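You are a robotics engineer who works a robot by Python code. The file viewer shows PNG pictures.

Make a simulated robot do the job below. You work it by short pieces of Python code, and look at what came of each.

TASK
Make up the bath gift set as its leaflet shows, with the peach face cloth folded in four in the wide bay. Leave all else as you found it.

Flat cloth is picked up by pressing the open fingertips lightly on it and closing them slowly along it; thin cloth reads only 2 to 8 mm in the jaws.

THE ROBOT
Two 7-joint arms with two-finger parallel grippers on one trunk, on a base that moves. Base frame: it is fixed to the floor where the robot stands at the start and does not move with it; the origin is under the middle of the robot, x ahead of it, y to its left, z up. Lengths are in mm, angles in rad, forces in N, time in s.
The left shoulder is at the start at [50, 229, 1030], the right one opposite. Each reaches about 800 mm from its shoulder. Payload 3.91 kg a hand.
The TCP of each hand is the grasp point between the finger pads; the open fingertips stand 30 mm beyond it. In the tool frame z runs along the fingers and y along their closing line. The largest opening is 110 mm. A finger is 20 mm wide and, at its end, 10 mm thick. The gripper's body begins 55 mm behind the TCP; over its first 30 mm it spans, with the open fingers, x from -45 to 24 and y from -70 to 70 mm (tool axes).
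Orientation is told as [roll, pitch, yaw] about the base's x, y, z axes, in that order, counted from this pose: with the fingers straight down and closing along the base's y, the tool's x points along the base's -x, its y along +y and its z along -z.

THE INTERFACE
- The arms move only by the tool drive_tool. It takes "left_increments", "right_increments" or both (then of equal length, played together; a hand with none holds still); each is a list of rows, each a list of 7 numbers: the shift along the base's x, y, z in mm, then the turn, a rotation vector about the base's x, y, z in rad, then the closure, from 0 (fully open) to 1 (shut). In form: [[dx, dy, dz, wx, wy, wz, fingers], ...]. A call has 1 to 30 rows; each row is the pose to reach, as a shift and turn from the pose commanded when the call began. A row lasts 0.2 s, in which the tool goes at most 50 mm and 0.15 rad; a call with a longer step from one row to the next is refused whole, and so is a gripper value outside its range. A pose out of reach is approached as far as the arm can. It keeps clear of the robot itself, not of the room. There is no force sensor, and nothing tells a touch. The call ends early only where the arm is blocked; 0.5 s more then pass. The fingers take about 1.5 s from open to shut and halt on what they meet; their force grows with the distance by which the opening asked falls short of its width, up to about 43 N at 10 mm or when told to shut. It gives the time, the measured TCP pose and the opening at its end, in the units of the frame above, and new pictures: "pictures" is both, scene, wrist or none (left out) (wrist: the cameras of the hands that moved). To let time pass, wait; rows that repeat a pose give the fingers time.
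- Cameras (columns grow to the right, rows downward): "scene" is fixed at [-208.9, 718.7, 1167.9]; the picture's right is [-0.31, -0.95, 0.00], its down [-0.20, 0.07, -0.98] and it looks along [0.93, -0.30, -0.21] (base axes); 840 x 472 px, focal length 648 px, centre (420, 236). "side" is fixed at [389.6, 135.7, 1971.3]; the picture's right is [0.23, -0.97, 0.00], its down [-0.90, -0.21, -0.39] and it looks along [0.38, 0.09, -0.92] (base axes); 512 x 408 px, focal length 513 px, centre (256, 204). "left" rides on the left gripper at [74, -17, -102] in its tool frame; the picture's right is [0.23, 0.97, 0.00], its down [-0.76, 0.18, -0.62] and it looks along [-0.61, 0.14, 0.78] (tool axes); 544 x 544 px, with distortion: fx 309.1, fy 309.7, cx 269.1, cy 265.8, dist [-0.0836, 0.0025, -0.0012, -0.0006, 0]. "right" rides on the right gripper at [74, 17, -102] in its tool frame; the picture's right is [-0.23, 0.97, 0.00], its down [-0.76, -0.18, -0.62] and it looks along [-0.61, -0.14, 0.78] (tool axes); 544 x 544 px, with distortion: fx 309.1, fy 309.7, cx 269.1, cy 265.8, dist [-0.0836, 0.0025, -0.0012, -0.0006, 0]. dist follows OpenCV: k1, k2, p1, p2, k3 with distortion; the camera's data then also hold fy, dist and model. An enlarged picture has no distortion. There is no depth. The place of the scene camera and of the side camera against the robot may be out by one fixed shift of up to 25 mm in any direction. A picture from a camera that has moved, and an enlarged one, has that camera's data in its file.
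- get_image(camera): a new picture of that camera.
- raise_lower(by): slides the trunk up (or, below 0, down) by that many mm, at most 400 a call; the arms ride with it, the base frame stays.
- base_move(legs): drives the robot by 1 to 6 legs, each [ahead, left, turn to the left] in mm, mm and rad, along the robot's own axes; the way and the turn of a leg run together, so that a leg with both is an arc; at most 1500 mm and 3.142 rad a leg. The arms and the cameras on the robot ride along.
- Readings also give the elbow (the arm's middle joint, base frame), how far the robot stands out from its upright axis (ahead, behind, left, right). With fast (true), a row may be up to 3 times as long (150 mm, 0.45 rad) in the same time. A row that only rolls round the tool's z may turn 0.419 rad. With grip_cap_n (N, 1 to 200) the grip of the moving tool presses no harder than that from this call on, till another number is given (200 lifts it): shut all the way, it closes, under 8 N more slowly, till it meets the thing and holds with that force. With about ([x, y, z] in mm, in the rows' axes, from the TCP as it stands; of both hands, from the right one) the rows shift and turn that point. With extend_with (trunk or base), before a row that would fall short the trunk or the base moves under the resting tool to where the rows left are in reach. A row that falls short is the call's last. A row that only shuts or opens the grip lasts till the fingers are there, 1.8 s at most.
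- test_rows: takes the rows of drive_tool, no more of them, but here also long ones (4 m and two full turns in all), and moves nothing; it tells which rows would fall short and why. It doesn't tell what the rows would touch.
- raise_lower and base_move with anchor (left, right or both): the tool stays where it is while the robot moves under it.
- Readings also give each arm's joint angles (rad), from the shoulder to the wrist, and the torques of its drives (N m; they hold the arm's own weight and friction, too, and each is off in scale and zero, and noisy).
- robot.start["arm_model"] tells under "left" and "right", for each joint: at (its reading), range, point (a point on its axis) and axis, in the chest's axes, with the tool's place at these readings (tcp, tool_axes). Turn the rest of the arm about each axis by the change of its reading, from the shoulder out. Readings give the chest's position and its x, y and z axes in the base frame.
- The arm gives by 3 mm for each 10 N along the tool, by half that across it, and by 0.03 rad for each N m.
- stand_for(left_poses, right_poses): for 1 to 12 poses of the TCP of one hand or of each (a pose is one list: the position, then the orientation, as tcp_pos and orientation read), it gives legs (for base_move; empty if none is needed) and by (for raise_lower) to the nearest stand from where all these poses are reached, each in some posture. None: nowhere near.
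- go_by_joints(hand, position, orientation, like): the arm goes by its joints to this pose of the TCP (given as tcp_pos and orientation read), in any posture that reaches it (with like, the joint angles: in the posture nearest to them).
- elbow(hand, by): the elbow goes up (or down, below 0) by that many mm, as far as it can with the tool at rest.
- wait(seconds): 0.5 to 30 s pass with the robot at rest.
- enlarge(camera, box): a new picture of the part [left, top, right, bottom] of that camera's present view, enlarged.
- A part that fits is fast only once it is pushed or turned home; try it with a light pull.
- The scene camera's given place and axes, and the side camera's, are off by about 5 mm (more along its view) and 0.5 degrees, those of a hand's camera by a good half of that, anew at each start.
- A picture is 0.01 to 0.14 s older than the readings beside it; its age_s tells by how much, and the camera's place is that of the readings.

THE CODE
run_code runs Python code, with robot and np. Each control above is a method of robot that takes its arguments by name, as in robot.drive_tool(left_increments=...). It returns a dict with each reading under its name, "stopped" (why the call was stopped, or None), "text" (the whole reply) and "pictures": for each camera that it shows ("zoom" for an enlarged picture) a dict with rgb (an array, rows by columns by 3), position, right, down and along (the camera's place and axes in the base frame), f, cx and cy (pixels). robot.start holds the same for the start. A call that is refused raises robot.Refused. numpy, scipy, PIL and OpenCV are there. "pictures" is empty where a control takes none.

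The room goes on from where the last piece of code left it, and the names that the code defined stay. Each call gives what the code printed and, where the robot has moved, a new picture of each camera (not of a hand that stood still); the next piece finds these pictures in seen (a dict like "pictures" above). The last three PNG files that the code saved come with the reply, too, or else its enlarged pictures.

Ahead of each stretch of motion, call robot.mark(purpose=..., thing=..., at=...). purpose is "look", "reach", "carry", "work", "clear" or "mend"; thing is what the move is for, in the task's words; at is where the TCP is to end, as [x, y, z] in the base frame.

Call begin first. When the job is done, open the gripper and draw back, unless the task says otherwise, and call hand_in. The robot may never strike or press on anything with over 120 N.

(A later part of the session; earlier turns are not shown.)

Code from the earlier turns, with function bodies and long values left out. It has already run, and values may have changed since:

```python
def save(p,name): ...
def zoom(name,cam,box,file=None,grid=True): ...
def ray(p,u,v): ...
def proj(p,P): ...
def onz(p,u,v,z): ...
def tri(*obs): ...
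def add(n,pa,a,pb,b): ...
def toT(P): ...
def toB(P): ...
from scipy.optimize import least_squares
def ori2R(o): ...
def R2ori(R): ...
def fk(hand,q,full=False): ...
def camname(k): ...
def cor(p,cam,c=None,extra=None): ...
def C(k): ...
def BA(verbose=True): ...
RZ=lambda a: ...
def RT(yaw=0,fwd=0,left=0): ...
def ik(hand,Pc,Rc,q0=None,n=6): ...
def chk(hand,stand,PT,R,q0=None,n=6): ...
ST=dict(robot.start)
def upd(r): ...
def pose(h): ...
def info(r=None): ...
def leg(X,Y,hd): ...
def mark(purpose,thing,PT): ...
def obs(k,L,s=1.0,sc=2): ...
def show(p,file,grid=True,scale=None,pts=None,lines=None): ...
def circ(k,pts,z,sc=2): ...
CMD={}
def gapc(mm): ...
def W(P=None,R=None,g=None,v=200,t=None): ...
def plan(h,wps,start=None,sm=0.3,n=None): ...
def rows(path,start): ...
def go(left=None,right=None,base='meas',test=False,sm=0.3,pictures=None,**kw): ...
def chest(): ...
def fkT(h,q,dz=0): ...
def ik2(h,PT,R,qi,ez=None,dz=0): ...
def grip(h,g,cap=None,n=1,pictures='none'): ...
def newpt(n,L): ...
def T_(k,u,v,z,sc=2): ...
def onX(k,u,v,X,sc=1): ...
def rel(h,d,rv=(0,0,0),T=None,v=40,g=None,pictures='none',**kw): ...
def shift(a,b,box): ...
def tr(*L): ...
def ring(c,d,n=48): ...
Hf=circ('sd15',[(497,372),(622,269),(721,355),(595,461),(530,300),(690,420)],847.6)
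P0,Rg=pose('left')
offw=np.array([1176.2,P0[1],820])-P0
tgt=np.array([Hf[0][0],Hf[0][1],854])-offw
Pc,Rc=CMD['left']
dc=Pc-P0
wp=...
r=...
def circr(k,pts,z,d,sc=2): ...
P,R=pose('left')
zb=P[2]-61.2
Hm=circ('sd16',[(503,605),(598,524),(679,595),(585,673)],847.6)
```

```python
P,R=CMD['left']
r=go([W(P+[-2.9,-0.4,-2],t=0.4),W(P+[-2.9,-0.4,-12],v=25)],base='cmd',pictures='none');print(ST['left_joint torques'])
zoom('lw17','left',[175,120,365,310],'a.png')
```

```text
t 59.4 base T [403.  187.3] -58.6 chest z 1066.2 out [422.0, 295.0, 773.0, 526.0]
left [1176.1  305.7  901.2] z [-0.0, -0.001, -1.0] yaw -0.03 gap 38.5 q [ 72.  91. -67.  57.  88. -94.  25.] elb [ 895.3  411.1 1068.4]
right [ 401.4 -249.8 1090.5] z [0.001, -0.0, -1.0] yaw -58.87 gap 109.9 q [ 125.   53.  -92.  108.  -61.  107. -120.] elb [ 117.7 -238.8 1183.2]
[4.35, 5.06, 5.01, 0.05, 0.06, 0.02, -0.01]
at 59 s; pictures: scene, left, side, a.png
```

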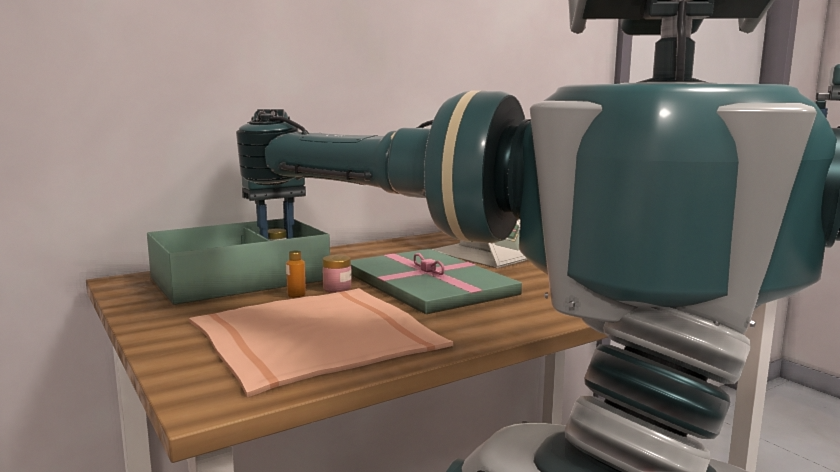

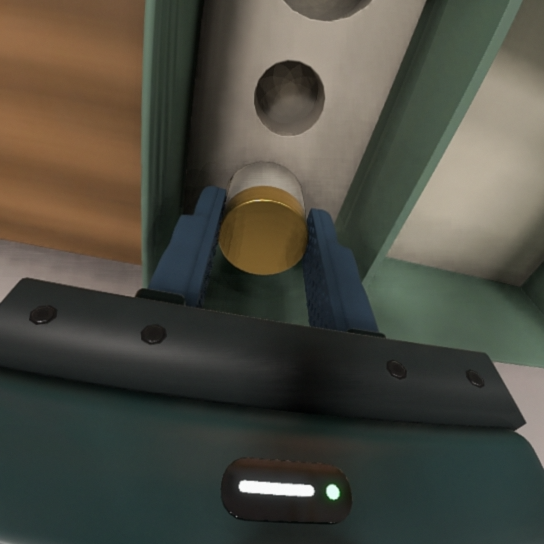

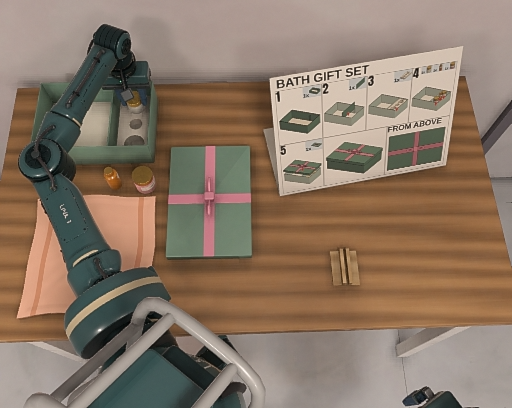

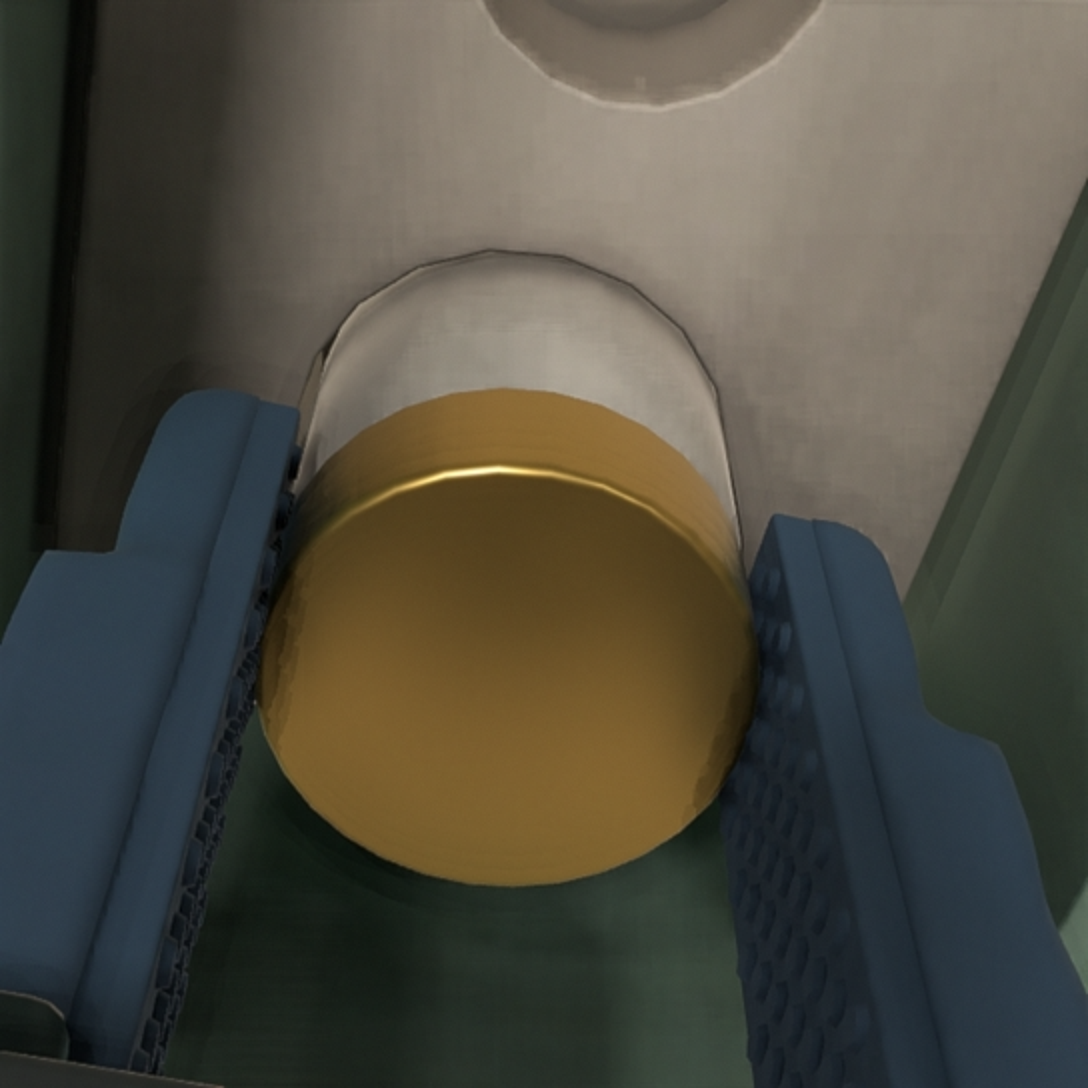

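```python
r=rel('left',[0.5,-0.2,-19],v=30);print(ST['left_joint torques'])
mark('clear','white jar',pose('left')[0]+[0,0,70])
grip('left',gapc(47))
P,R=CMD['left']
Gb=np.array([974.0,349.4,893.])
mark('reach','bottle',Gb)
wp=[W([P[0],P[1],958],v=140),W([990,346,962],RT(0),gapc(48)),W(Gb+[0,0,48],v=120)]
r=go(wp,base='cmd',pictures='none')
zoom('lw18','left',[100,40,380,320])
show(C('lw18'),'a.png',lines=[ring([974,349.4,895.1],20),ring([974,349.4,820],30),ring([970.1,275.8,875.5],47.5)])
zoom('sd18','side',[100,80,160,140],'b.png')
```

```text
t 60.5 base T [403.  187.3] -58.6 chest z 1064.8 out [421.0, 295.0, 772.0, 527.0]
left [1177.2  304.   885.5] z [0.001, -0.001, -1.0] yaw 0.08 gap 38.5 q [ 70.  92. -69.  58.  90. -91.  25.] elb [ 895.8  415.1 1068.8]
right [ 400.8 -249.9 1090.6] z [0.003, 0.001, -1.0] yaw -58.87 gap 109.9 q [ 125.   53.  -92.  108.  -61.  107. -120.] elb [ 117.7 -238.8 1183.2]
[2.85, 4.03, 3.55, 0.05, 0.27, 0.03, -0.01]
left gap 46.6 None
t 63.8 base T [403.  187.3] -58.6 chest z 1064.4 out [422.0, 295.0, 622.0, 526.0]
left [973.  350.8 940.4] z [0.004, 0.002, -1.0] yaw 0.14 gap 47.4 q [ 81. 129. -74. 114.  98. -95.  45.] elb [ 746.6  548.6 1101. ]
right [ 401.3 -249.8 1090.5] z [0.001, -0.0, -1.0] yaw -58.87 gap 109.9 q [ 125.   53.  -92.  108.  -61.  107. -120.] elb [ 117.7 -238.8 1183.2]
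at 64 s; pictures: scene, left, side, a.png, b.png
```

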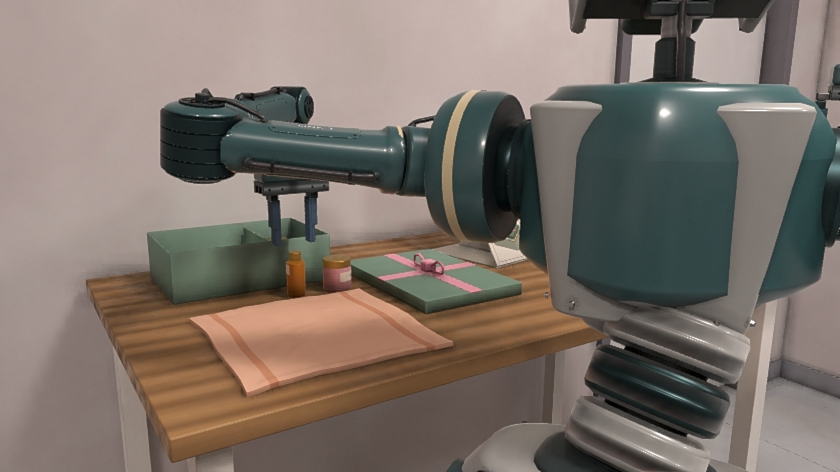

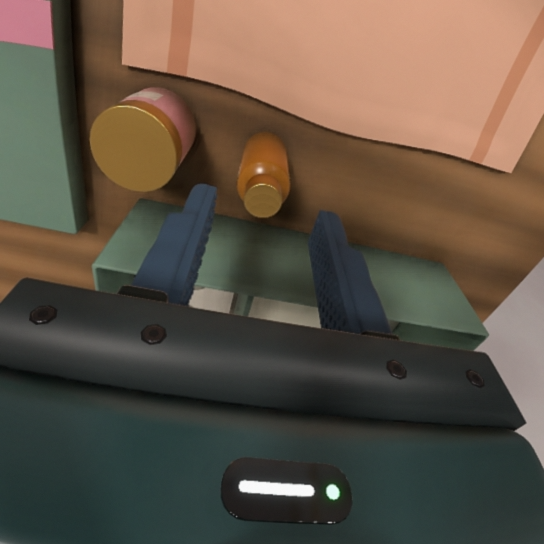

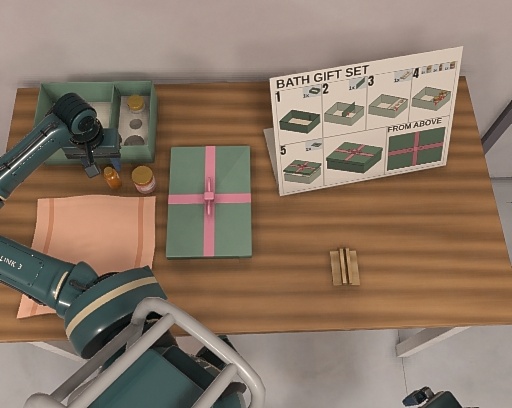

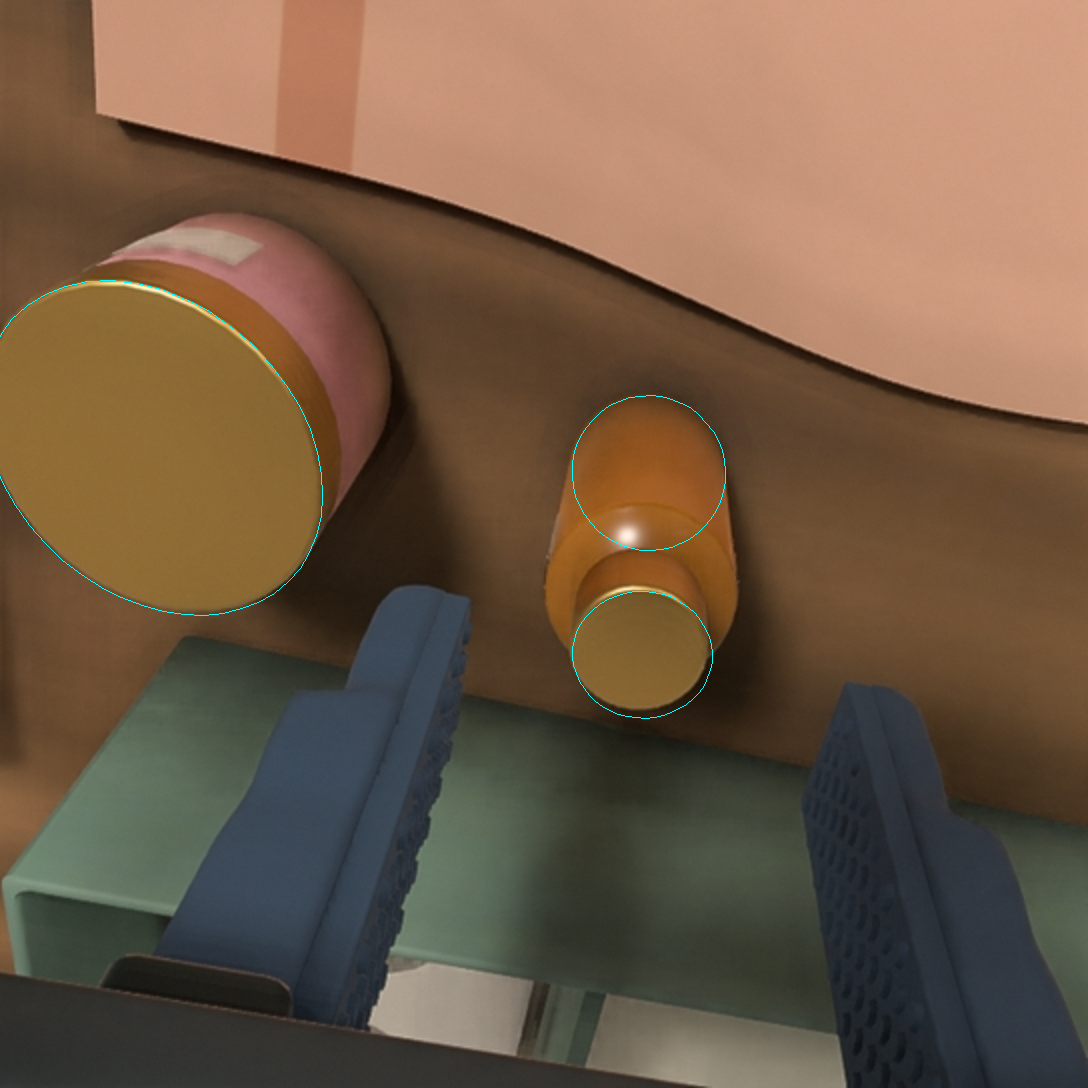

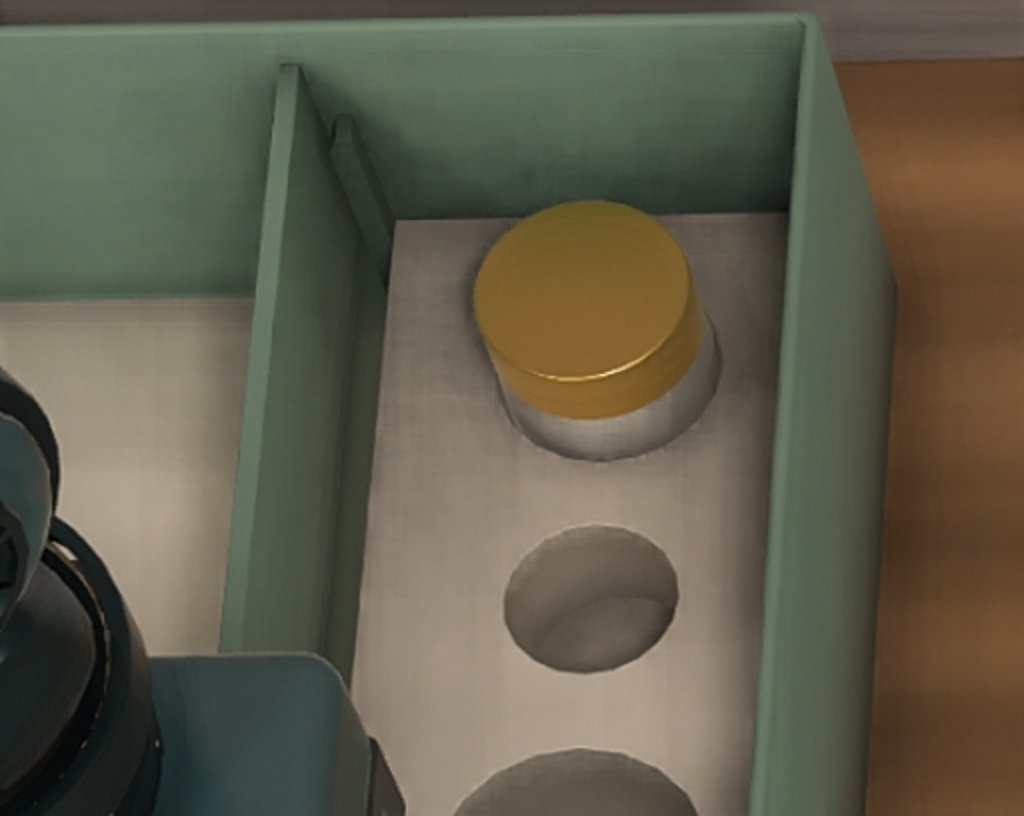

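```python
print(circ('sd18',[(475,300),(595,200),(692,280),(570,381)],872.6))
P,R=pose('left')
r=rel('left',np.array([973.3,349.2,893])-P,v=90,g=gapc(44))
grip('left',1.0,cap=25)
P0,Rg=pose('left');print(P0)
offb=np.array([973.2,P0[1],820])-P0
tgt=np.array([Hm[0][0]-1,Hm[0][1]-0.5,854.5])-offb
mark('carry','bottle',tgt-[0,0,31])
Pc,Rc=CMD['left']
wp=[W([Pc[0],Pc[1],975],v=150),W([Pc[0]+25,Pc[1]-8,997],v=170),W([tgt[0]-15,tgt[1]+3,997],v=190),W([tgt[0],tgt[1],978],v=130),W(tgt,v=90)]
r=go(wp,base='cmd',test=True)
if 'every row' in r['text'] and 25<ST['left_finger_gap']<32: r=go(wp,base='cmd',pictures='none')
print(tgt)
zoom('lw19','left',[185,110,345,270],'a.png')
zoom('sd19','side',[100,90,160,150],'b.png')
```

```text
(array([1178.3,  305. ]), np.float64(39.733333595417854), np.float64(0.0034268192026196687))
t 65.4 base T [403.  187.3] -58.6 chest z 1064.4 out [422.0, 295.0, 622.0, 526.0]
left [974.8 347.7 892. ] z [0.005, 0.004, -1.0] yaw 0.03 gap 44.6 q [ 81. 129. -83. 115.  95. -87.  45.] elb [ 750.4  545.7 1094. ]
right [ 401.3 -249.8 1090.5] z [0.001, -0.0, -1.0] yaw -58.87 gap 109.9 q [ 125.   53.  -92.  108.  -61.  107. -120.] elb [ 117.7 -238.8 1183.2]
left gap 28.8 None
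[974.8 347.6 891.9]
13 rows; every row is in reach
t 69.3 base T [403.  187.3] -58.6 chest z 1064.3 out [422.0, 295.0, 732.0, 526.0]
left [1128.9  306.4  925.2] z [0.005, 0.004, -1.0] yaw 0.03 gap 28.7 q [ 58. 102. -58.  75.  96. -92.  33.] elb [ 869.   453.  1102.2]
right [ 401.3 -249.8 1090.5] z [0.001, -0.0, -1.0] yaw -58.87 gap 109.9 q [ 125.   53.  -92.  108.  -61.  107. -120.] elb [ 117.7 -238.8 1183.2]
[1128.5  305.3  926.4]
at 69 s; pictures: scene, left, side, a.png, b.png
```

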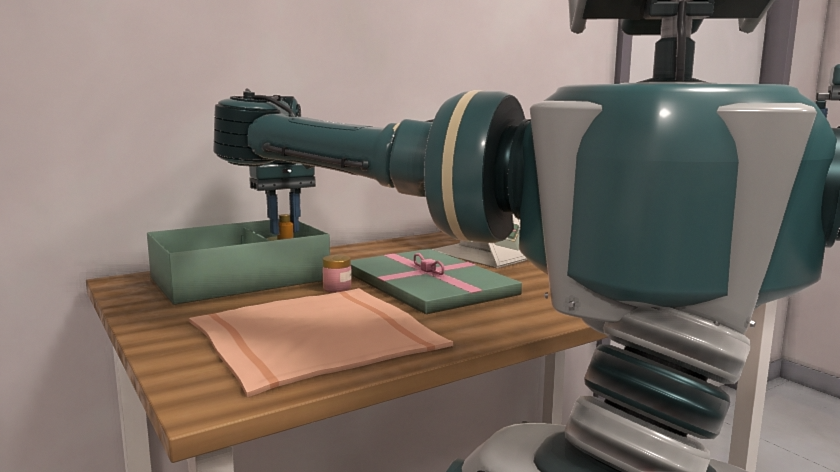

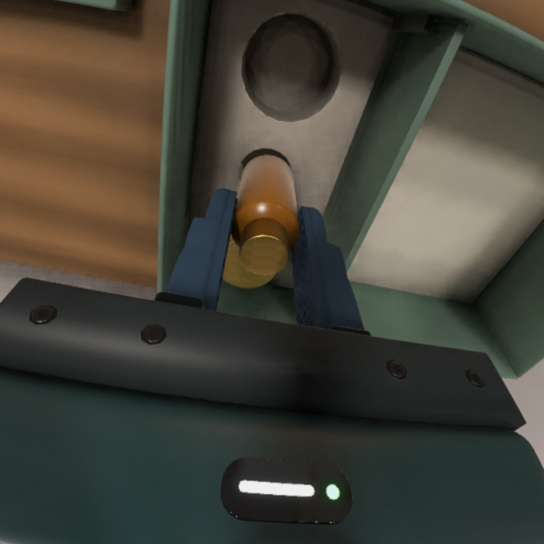

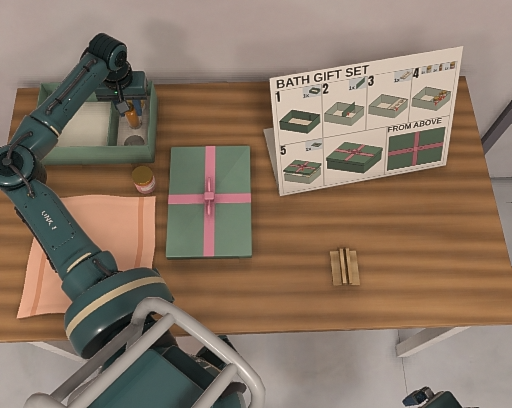

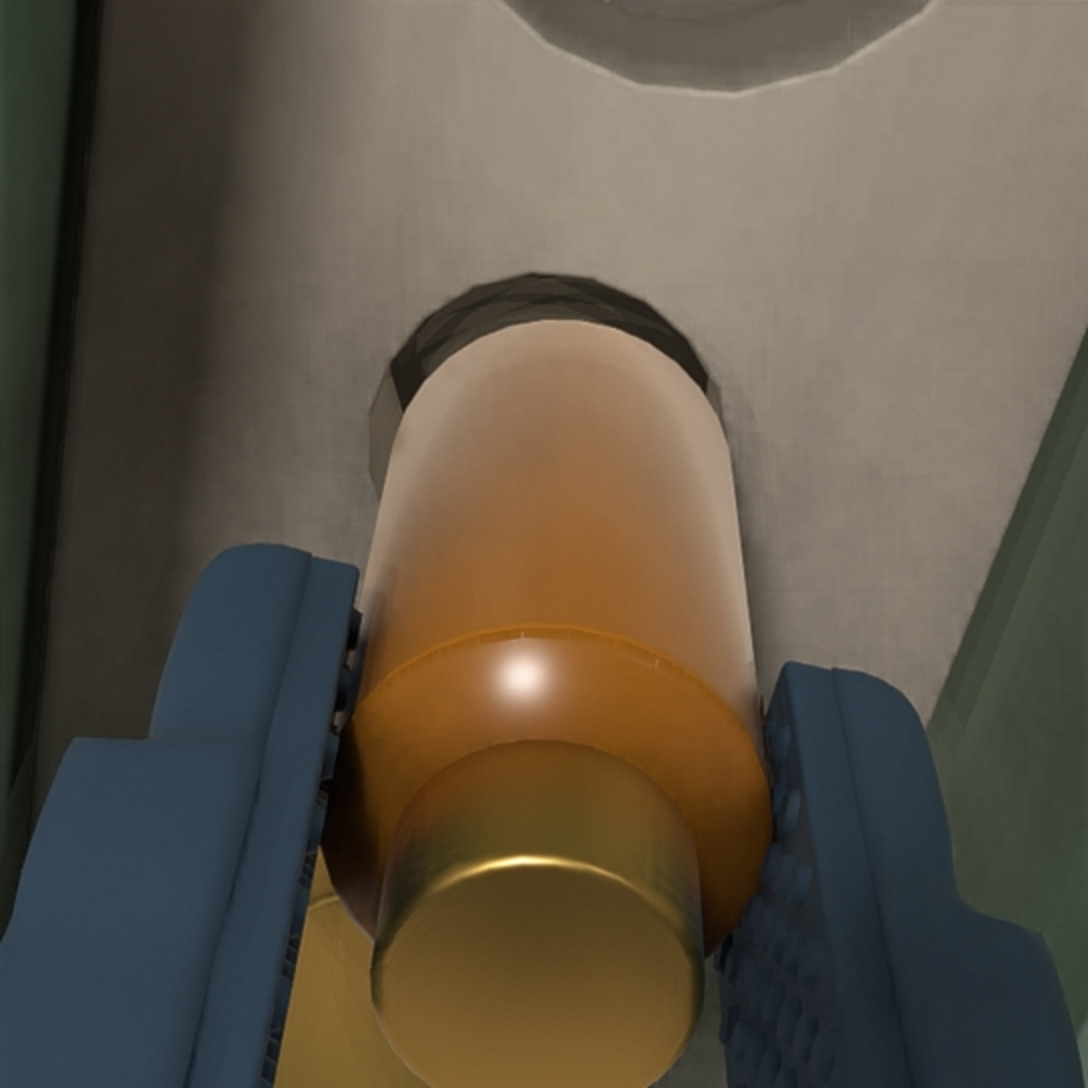

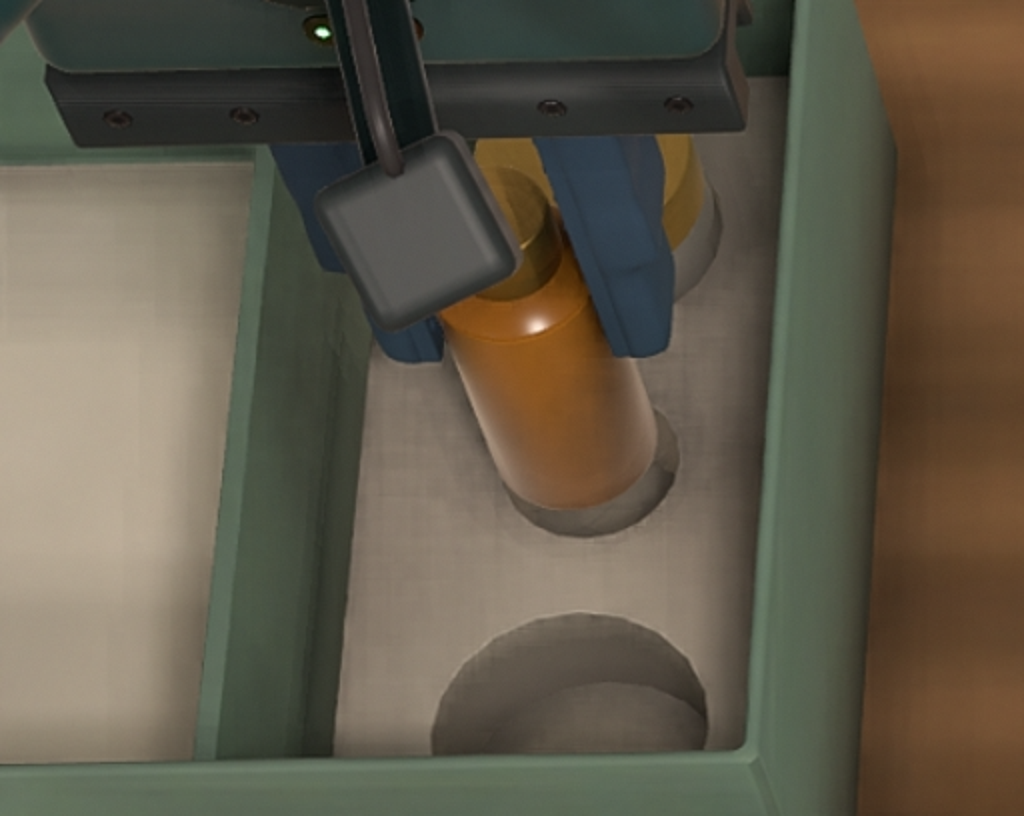

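```python
P,R=pose('left');zb=P[2]-71.9
h=circr('lw19',[(530,272),(470,290),(420,323),(387,369),(370,425),(590,277),(645,300),(690,345),(718,395)],847.6,32.2)
b=circr('lw19',[(565,320),(490,334),(435,371),(640,337),(690,377)],zb+1.5,30)
b2=circr('sd19',[(575,509),(525,498),(625,490),(652,455)],zb+1.5,30)
print(h,b,b2,Hm)
d=((h[0]-b[0])+(Hm[0]-b2[0]))/2;print(d)
Hn=circr('sd19',[(432,735),(447,680),(500,630),(580,612),(655,633),(700,685)],847.6,50.2);print(Hn)
if np.abs(d).max()<3:
    P,R=CMD['left']
    r=go([W(P+[d[0]+.2,d[1],-2],t=0.4),W(P+[d[0]+.2,d[1],-13],v=25)],base='cmd',pictures='none');print(ST['left_joint torques'])
    zoom('lw20','left',[185,110,345,270],'a.png')
```

```text
(array([1127.5,  304.4]), 0.16) (array([1127.6,  305.7]), 0.1) (array([1128.4,  307.4]), 0.09) (array([1127.8,  305.8]), np.float64(32.20901182355874), np.float64(0.0550948668572957))
[-0.3 -1.4]
(array([1071. ,  306.6]), 0.6)
t 71.0 base T [403.  187.3] -58.6 chest z 1064.3 out [422.0, 295.0, 730.0, 526.0]
left [1128.4  304.7  912.1] z [0.005, 0.004, -1.0] yaw 0.03 gap 28.7 q [ 57. 103. -60.  76.  97. -90.  34.] elb [ 869.   453.  1102.2]
right [ 401.4 -249.8 1090.5] z [0.001, -0.0, -1.0] yaw -58.87 gap 109.9 q [ 125.   53.  -92.  108.  -61.  107. -120.] elb [ 117.7 -238.8 1183.2]
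[3.14, 7.85, 5.79, -0.55, 0.08, 0.03, 0.07]
at 71 s; pictures: scene, left, side, a.png
```

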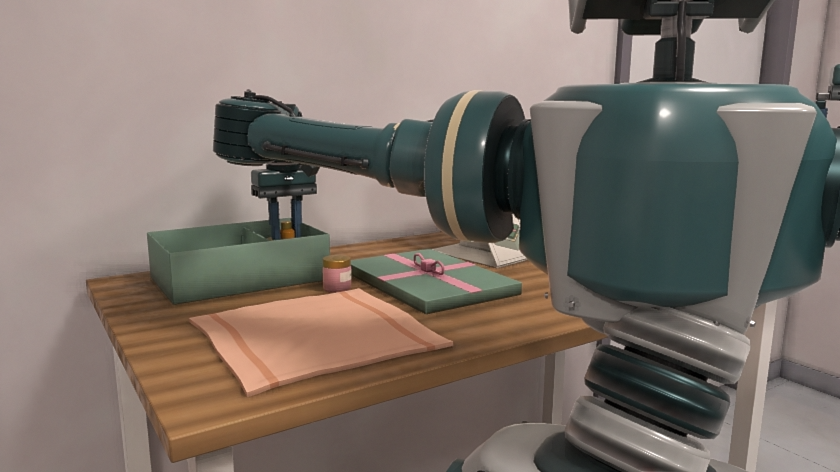

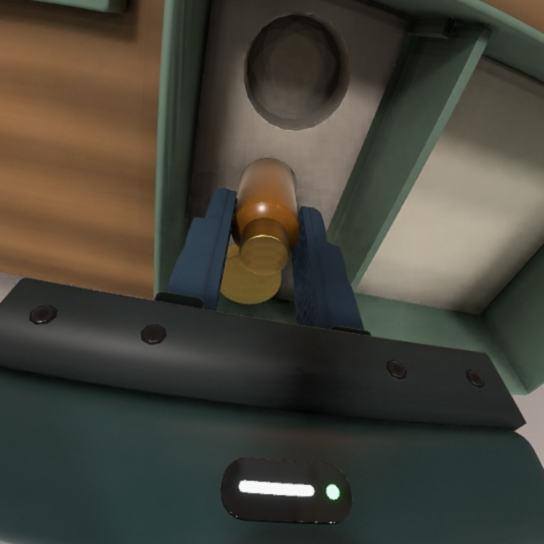

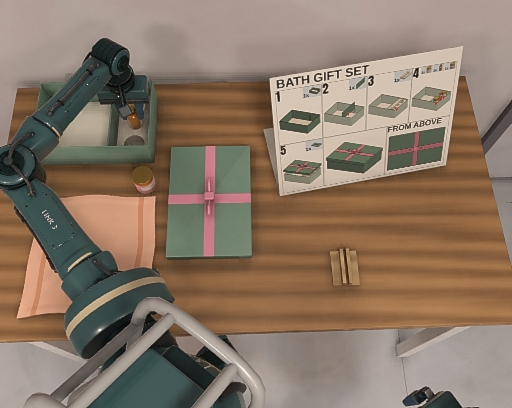

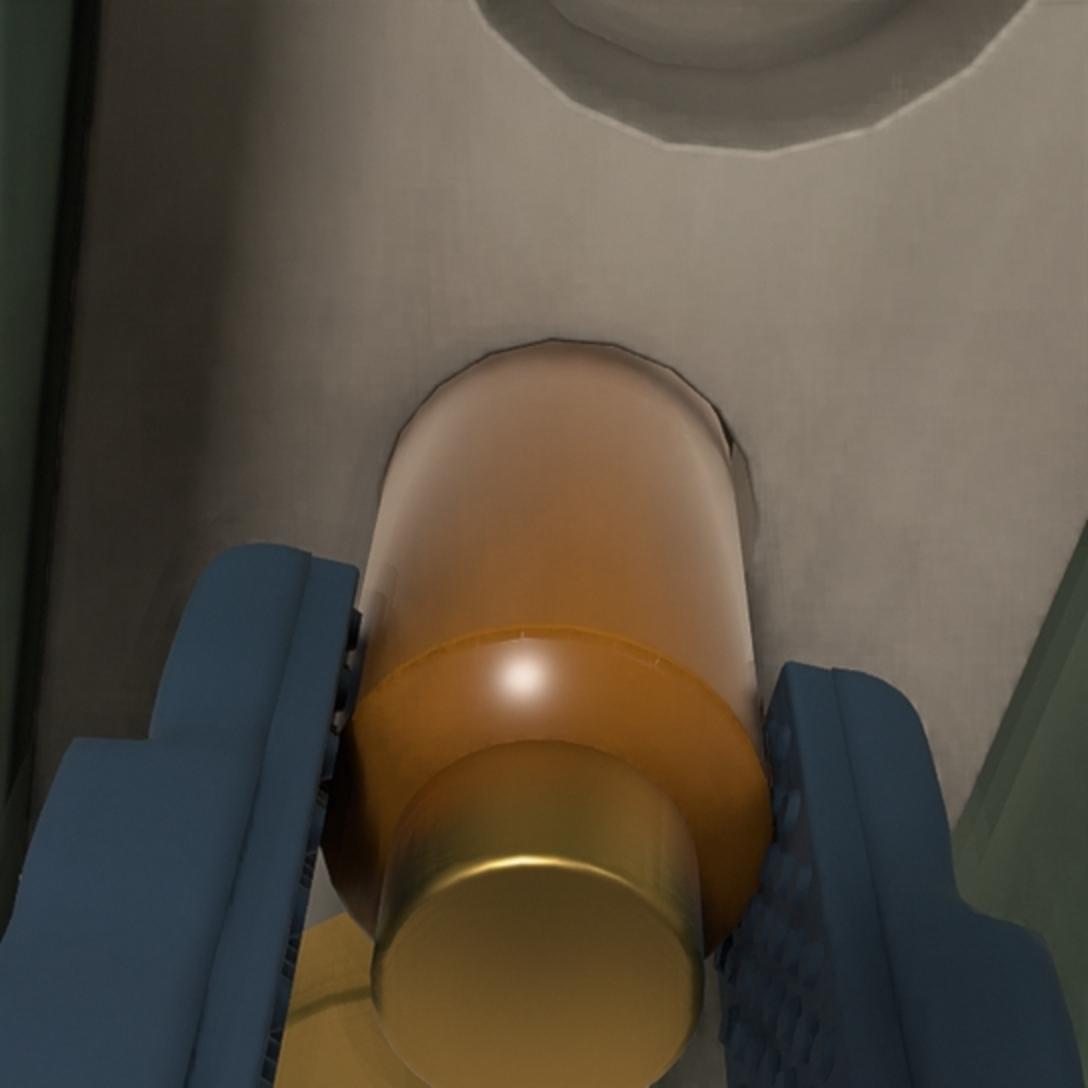

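```python
r=rel('left',[0.3,0.4,-19],v=30);print(ST['left_joint torques'])
mark('clear','bottle',pose('left')[0]+[0,0,60])
grip('left',gapc(42))
P,R=CMD['left']
Gp=np.array([970.0,275.7,890.])
mark('reach','pink jar',Gp)
wp=[W([P[0],P[1],955],v=140),W([990,280,958],RT(0),gapc(68)),W(Gp+[0,0,38],v=120)]
r=go(wp,base='cmd',pictures='none')
zoom('lw21','left',[160,90,380,310])
show(C('lw21'),'a.png',lines=[ring([970.0,275.7,875.5],47.5),ring([970.0,275.7,820],48)])
zoom('sd21','side',[100,90,160,150],'b.png')
```

```text
t 72.3 base T [403.  187.3] -58.6 chest z 1064.4 out [421.0, 295.0, 731.0, 527.0]
left [1128.6  304.4  896.3] z [0.003, 0.004, -1.0] yaw 0.03 gap 28.7 q [ 56. 102. -62.  76.  98. -87.  34.] elb [ 867.7  453.6 1099.8]
right [ 400.8 -249.8 1090.5] z [0.001, -0.0, -1.0] yaw -58.87 gap 109.9 q [ 125.   53.  -92.  108.  -61.  107. -120.] elb [ 117.7 -238.8 1183.2]
[1.94, 6.27, 4.91, -0.98, -0.03, 0.29, 0.04]
left gap 41.9 None
t 75.2 base T [403.  187.3] -58.6 chest z 1065.4 out [422.0, 295.0, 580.0, 526.0]
left [970.  274.4 927.7] z [0.003, 0.004, -1.0] yaw 0.03 gap 67.7 q [ 64. 122. -66. 118. 102. -85.  57.] elb [ 790.6  514.6 1137.3]
right [ 401.3 -249.8 1090.5] z [0.001, -0.0, -1.0] yaw -58.87 gap 109.9 q [ 125.   53.  -92.  108.  -61.  107. -120.] elb [ 117.7 -238.8 1183.2]
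at 75 s; pictures: scene, left, side, a.png, b.png
```

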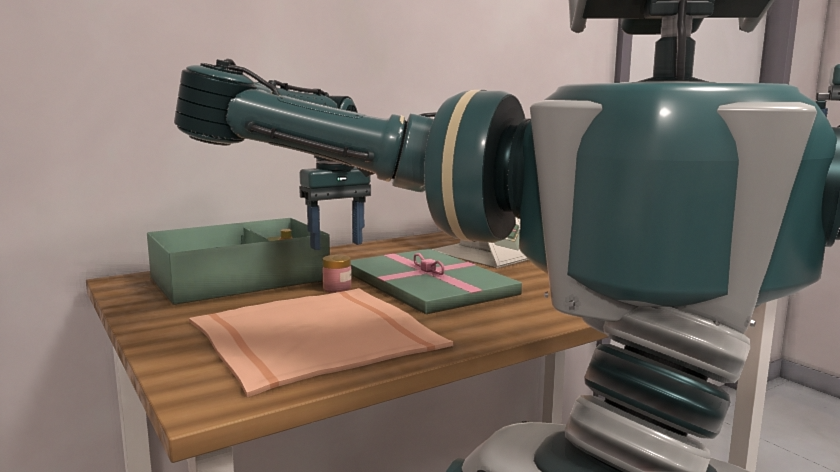

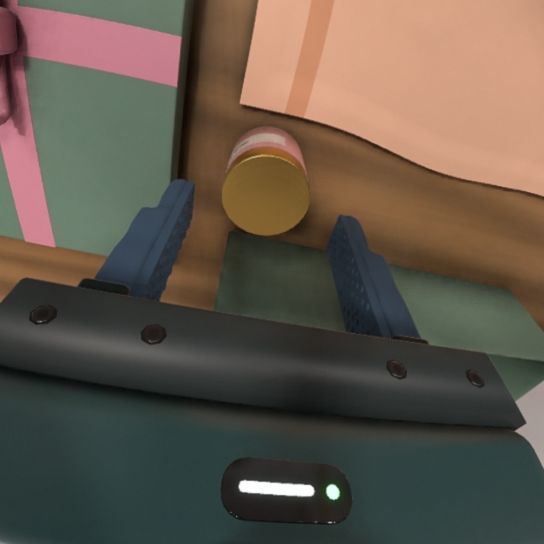

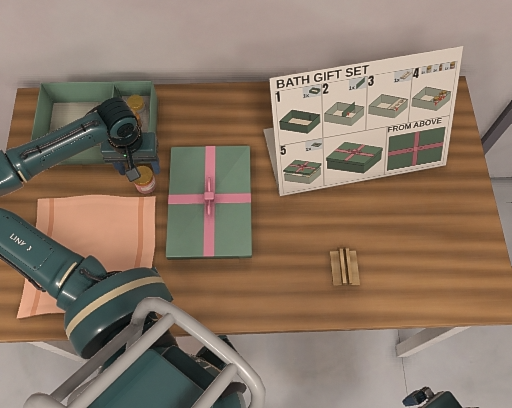

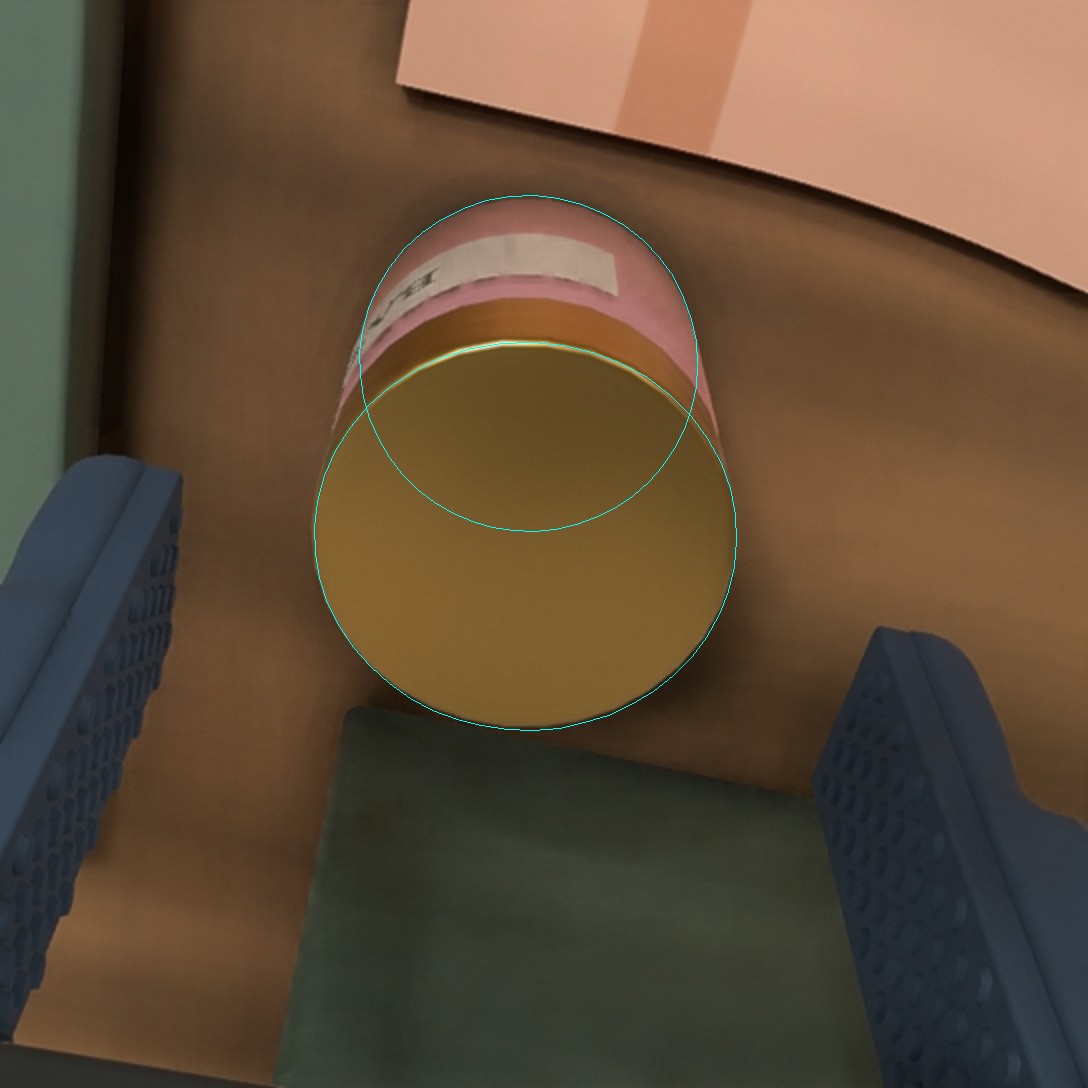

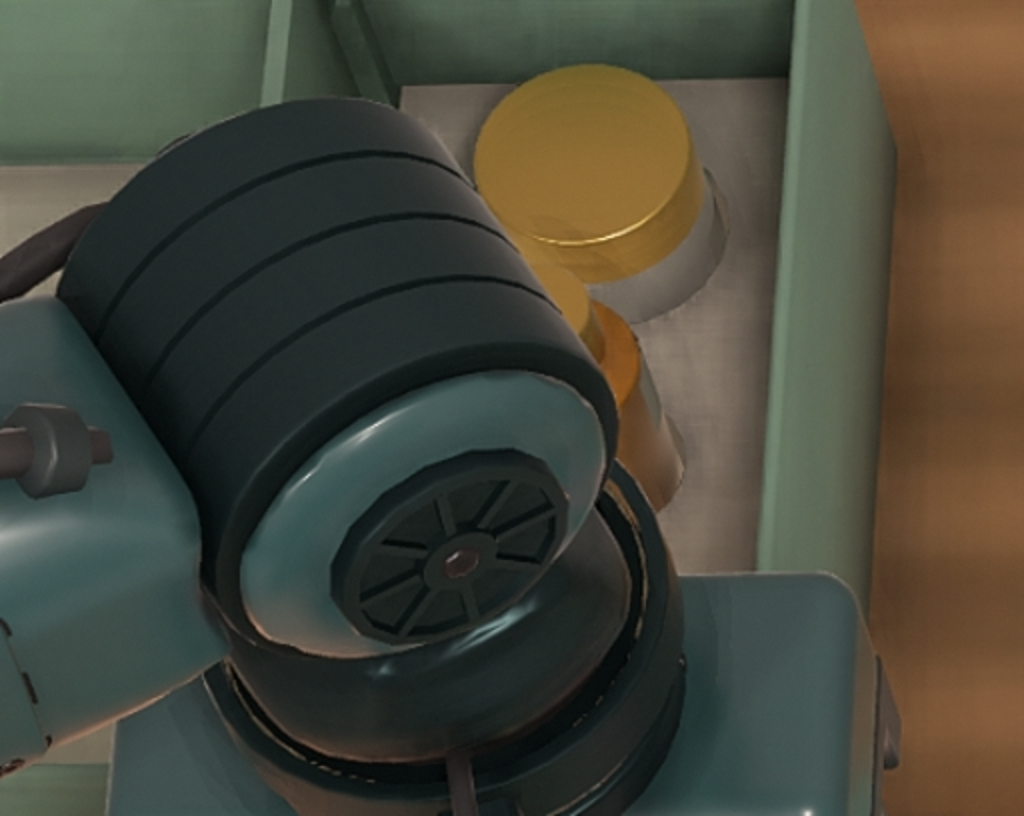

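```python
P,R=pose('left')
r=rel('left',np.array([969.8,275.5,889.5])-P,v=90,g=gapc(62))
grip('left',1.0,cap=28)
P0,Rg=pose('left');print(P0)
offp=np.array([969.9,P0[1],820])-P0
tgt=np.array([1069.8,304.6,854.5])-offp
mark('carry','pink jar',tgt-[0,0,31])
Pc,Rc=CMD['left']
wp=[W([Pc[0],Pc[1],975],v=150),W([Pc[0]+20,Pc[1]+6,995],v=170),W([tgt[0]-12,tgt[1]-3,995],v=180),W([tgt[0],tgt[1],982],v=110),W(tgt,v=80)]
r=go(wp,base='cmd',test=True)
if 'every row' in r['text'] and 43<ST['left_finger_gap']<50: r=go(wp,base='cmd',pictures='none')
print(tgt)
zoom('lw22','left',[150,100,380,330],'a.png')
zoom('sd22','side',[100,95,160,155],'b.png')
```

```text
t 76.5 base T [403.  187.3] -58.6 chest z 1065.4 out [422.0, 295.0, 581.0, 526.0]
left [970.7 276.3 888.3] z [0.003, 0.004, -1.0] yaw 0.03 gap 62.0 q [ 63. 121. -72. 118.  99. -78.  58.] elb [ 796.9  512.4 1139.2]
right [ 401.3 -249.8 1090.5] z [0.001, -0.0, -1.0] yaw -58.87 gap 109.9 q [ 125.   53.  -92.  108.  -61.  107. -120.] elb [ 117.7 -238.8 1183.2]
left gap 46.2 None
[970.8 276.2 888.5]
12 rows; every row is in reach
t 80.5 base T [403.  187.3] -58.6 chest z 1065.0 out [422.0, 295.0, 681.0, 526.0]
left [1070.7  303.1  921.3] z [0.003, 0.004, -1.0] yaw 0.03 gap 46.2 q [ 59. 112. -64.  93. 101. -87.  41.] elb [ 828.8  485.7 1126.6]
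right [ 401.4 -249.8 1090.5] z [0.001, -0.0, -1.0] yaw -58.87 gap 109.9 q [ 125.   53.  -92.  108.  -61.  107. -120.] elb [ 117.7 -238.8 1183.2]
[1070.7  304.6  923. ]
at 80 s; pictures: scene, left, side, a.png, b.png
```

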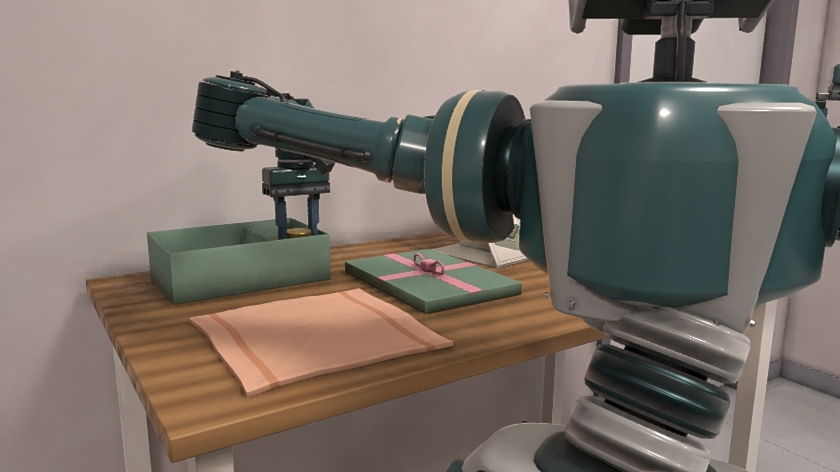

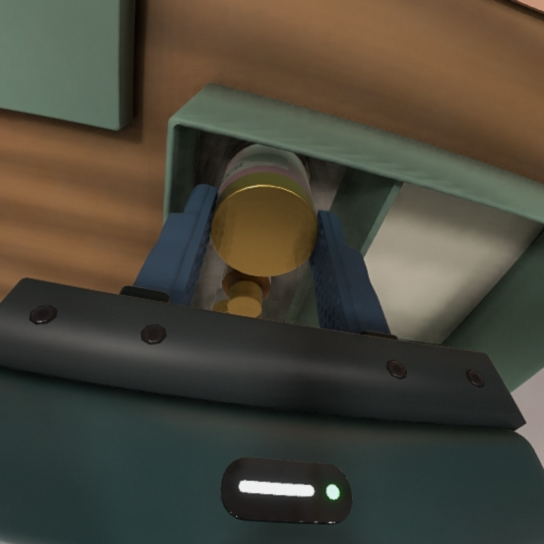

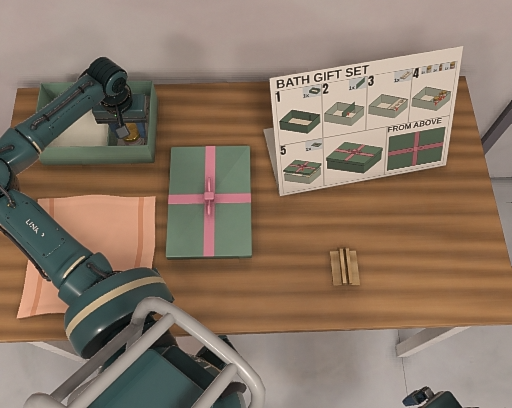

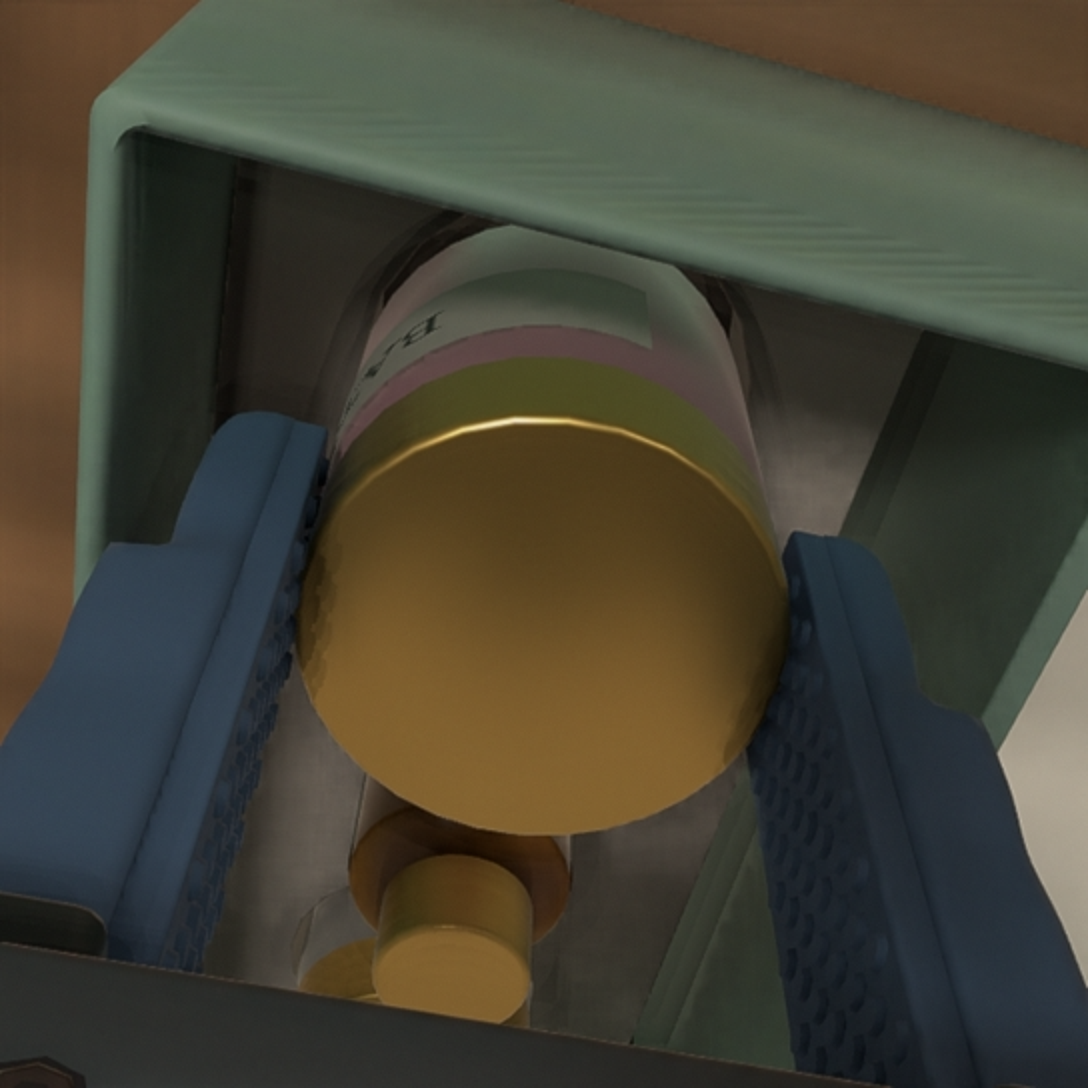

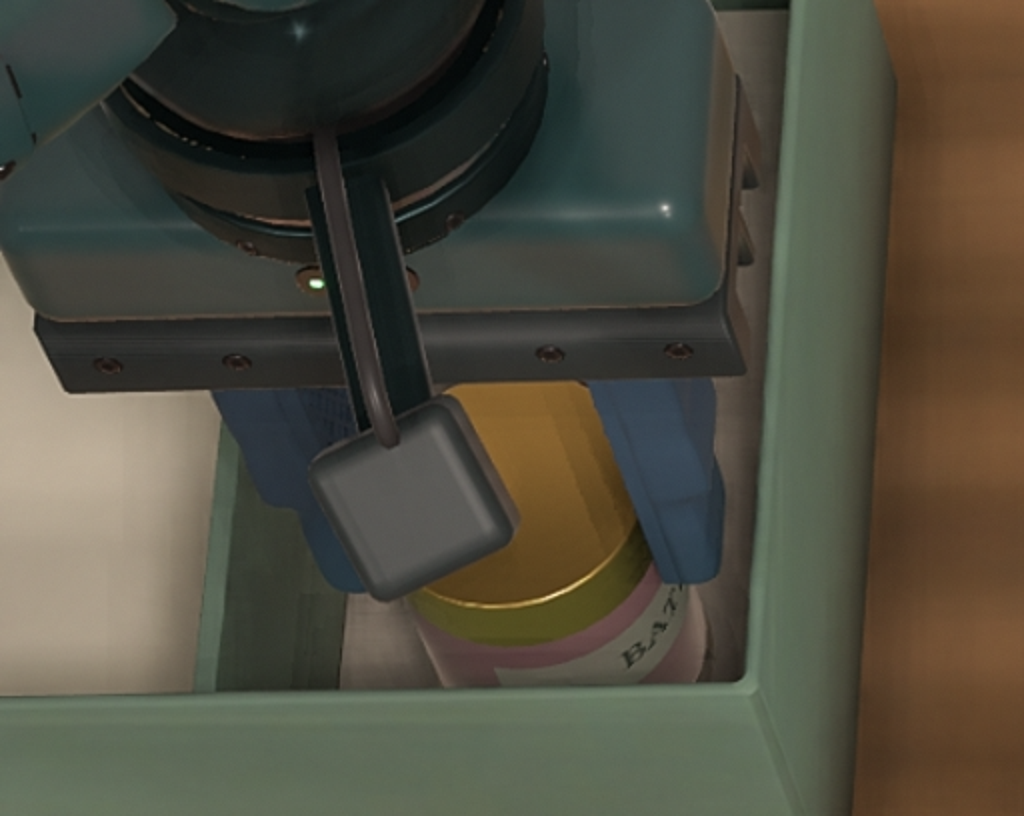

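```python
p=dict(C('lw22')); p['rgb']=np.clip(255*(p['rgb']/255.)**0.5,0,255)
P,R=pose('left');zb=P[2]-68.5
b=circr('lw22',[(505,226),(450,246),(400,285),(680,272),(715,315)],zb+1.5,48);print(b)
t=circ('lw22',[(298,630),(790,620),(540,835),(530,418),(380,778),(720,773)],zb+55);print(t)
print('wall corner',T_('lw22',130,135,903),'insert edges',T_('lw22',228,380,847.6),T_('lw22',915,345,847.6),T_('lw22',845,520,847.6))
show(p,'a.png',lines=[ring([1070.3,304.2,847.6],50.2)])
show(p,'b.png')
```

```text
(array([1069.3,  303.6]), 0.06)
(array([1068.7,  303.6]), np.float64(46.692279088277765), np.float64(0.15151205522699485))
wall corner [1032.7  261.9  903. ] insert edges [1076.7  263.2  847.6] [1051.9  347.   847.6] [1077.1  347.1  847.6]
at 80 s; pictures: a.png, b.png
```

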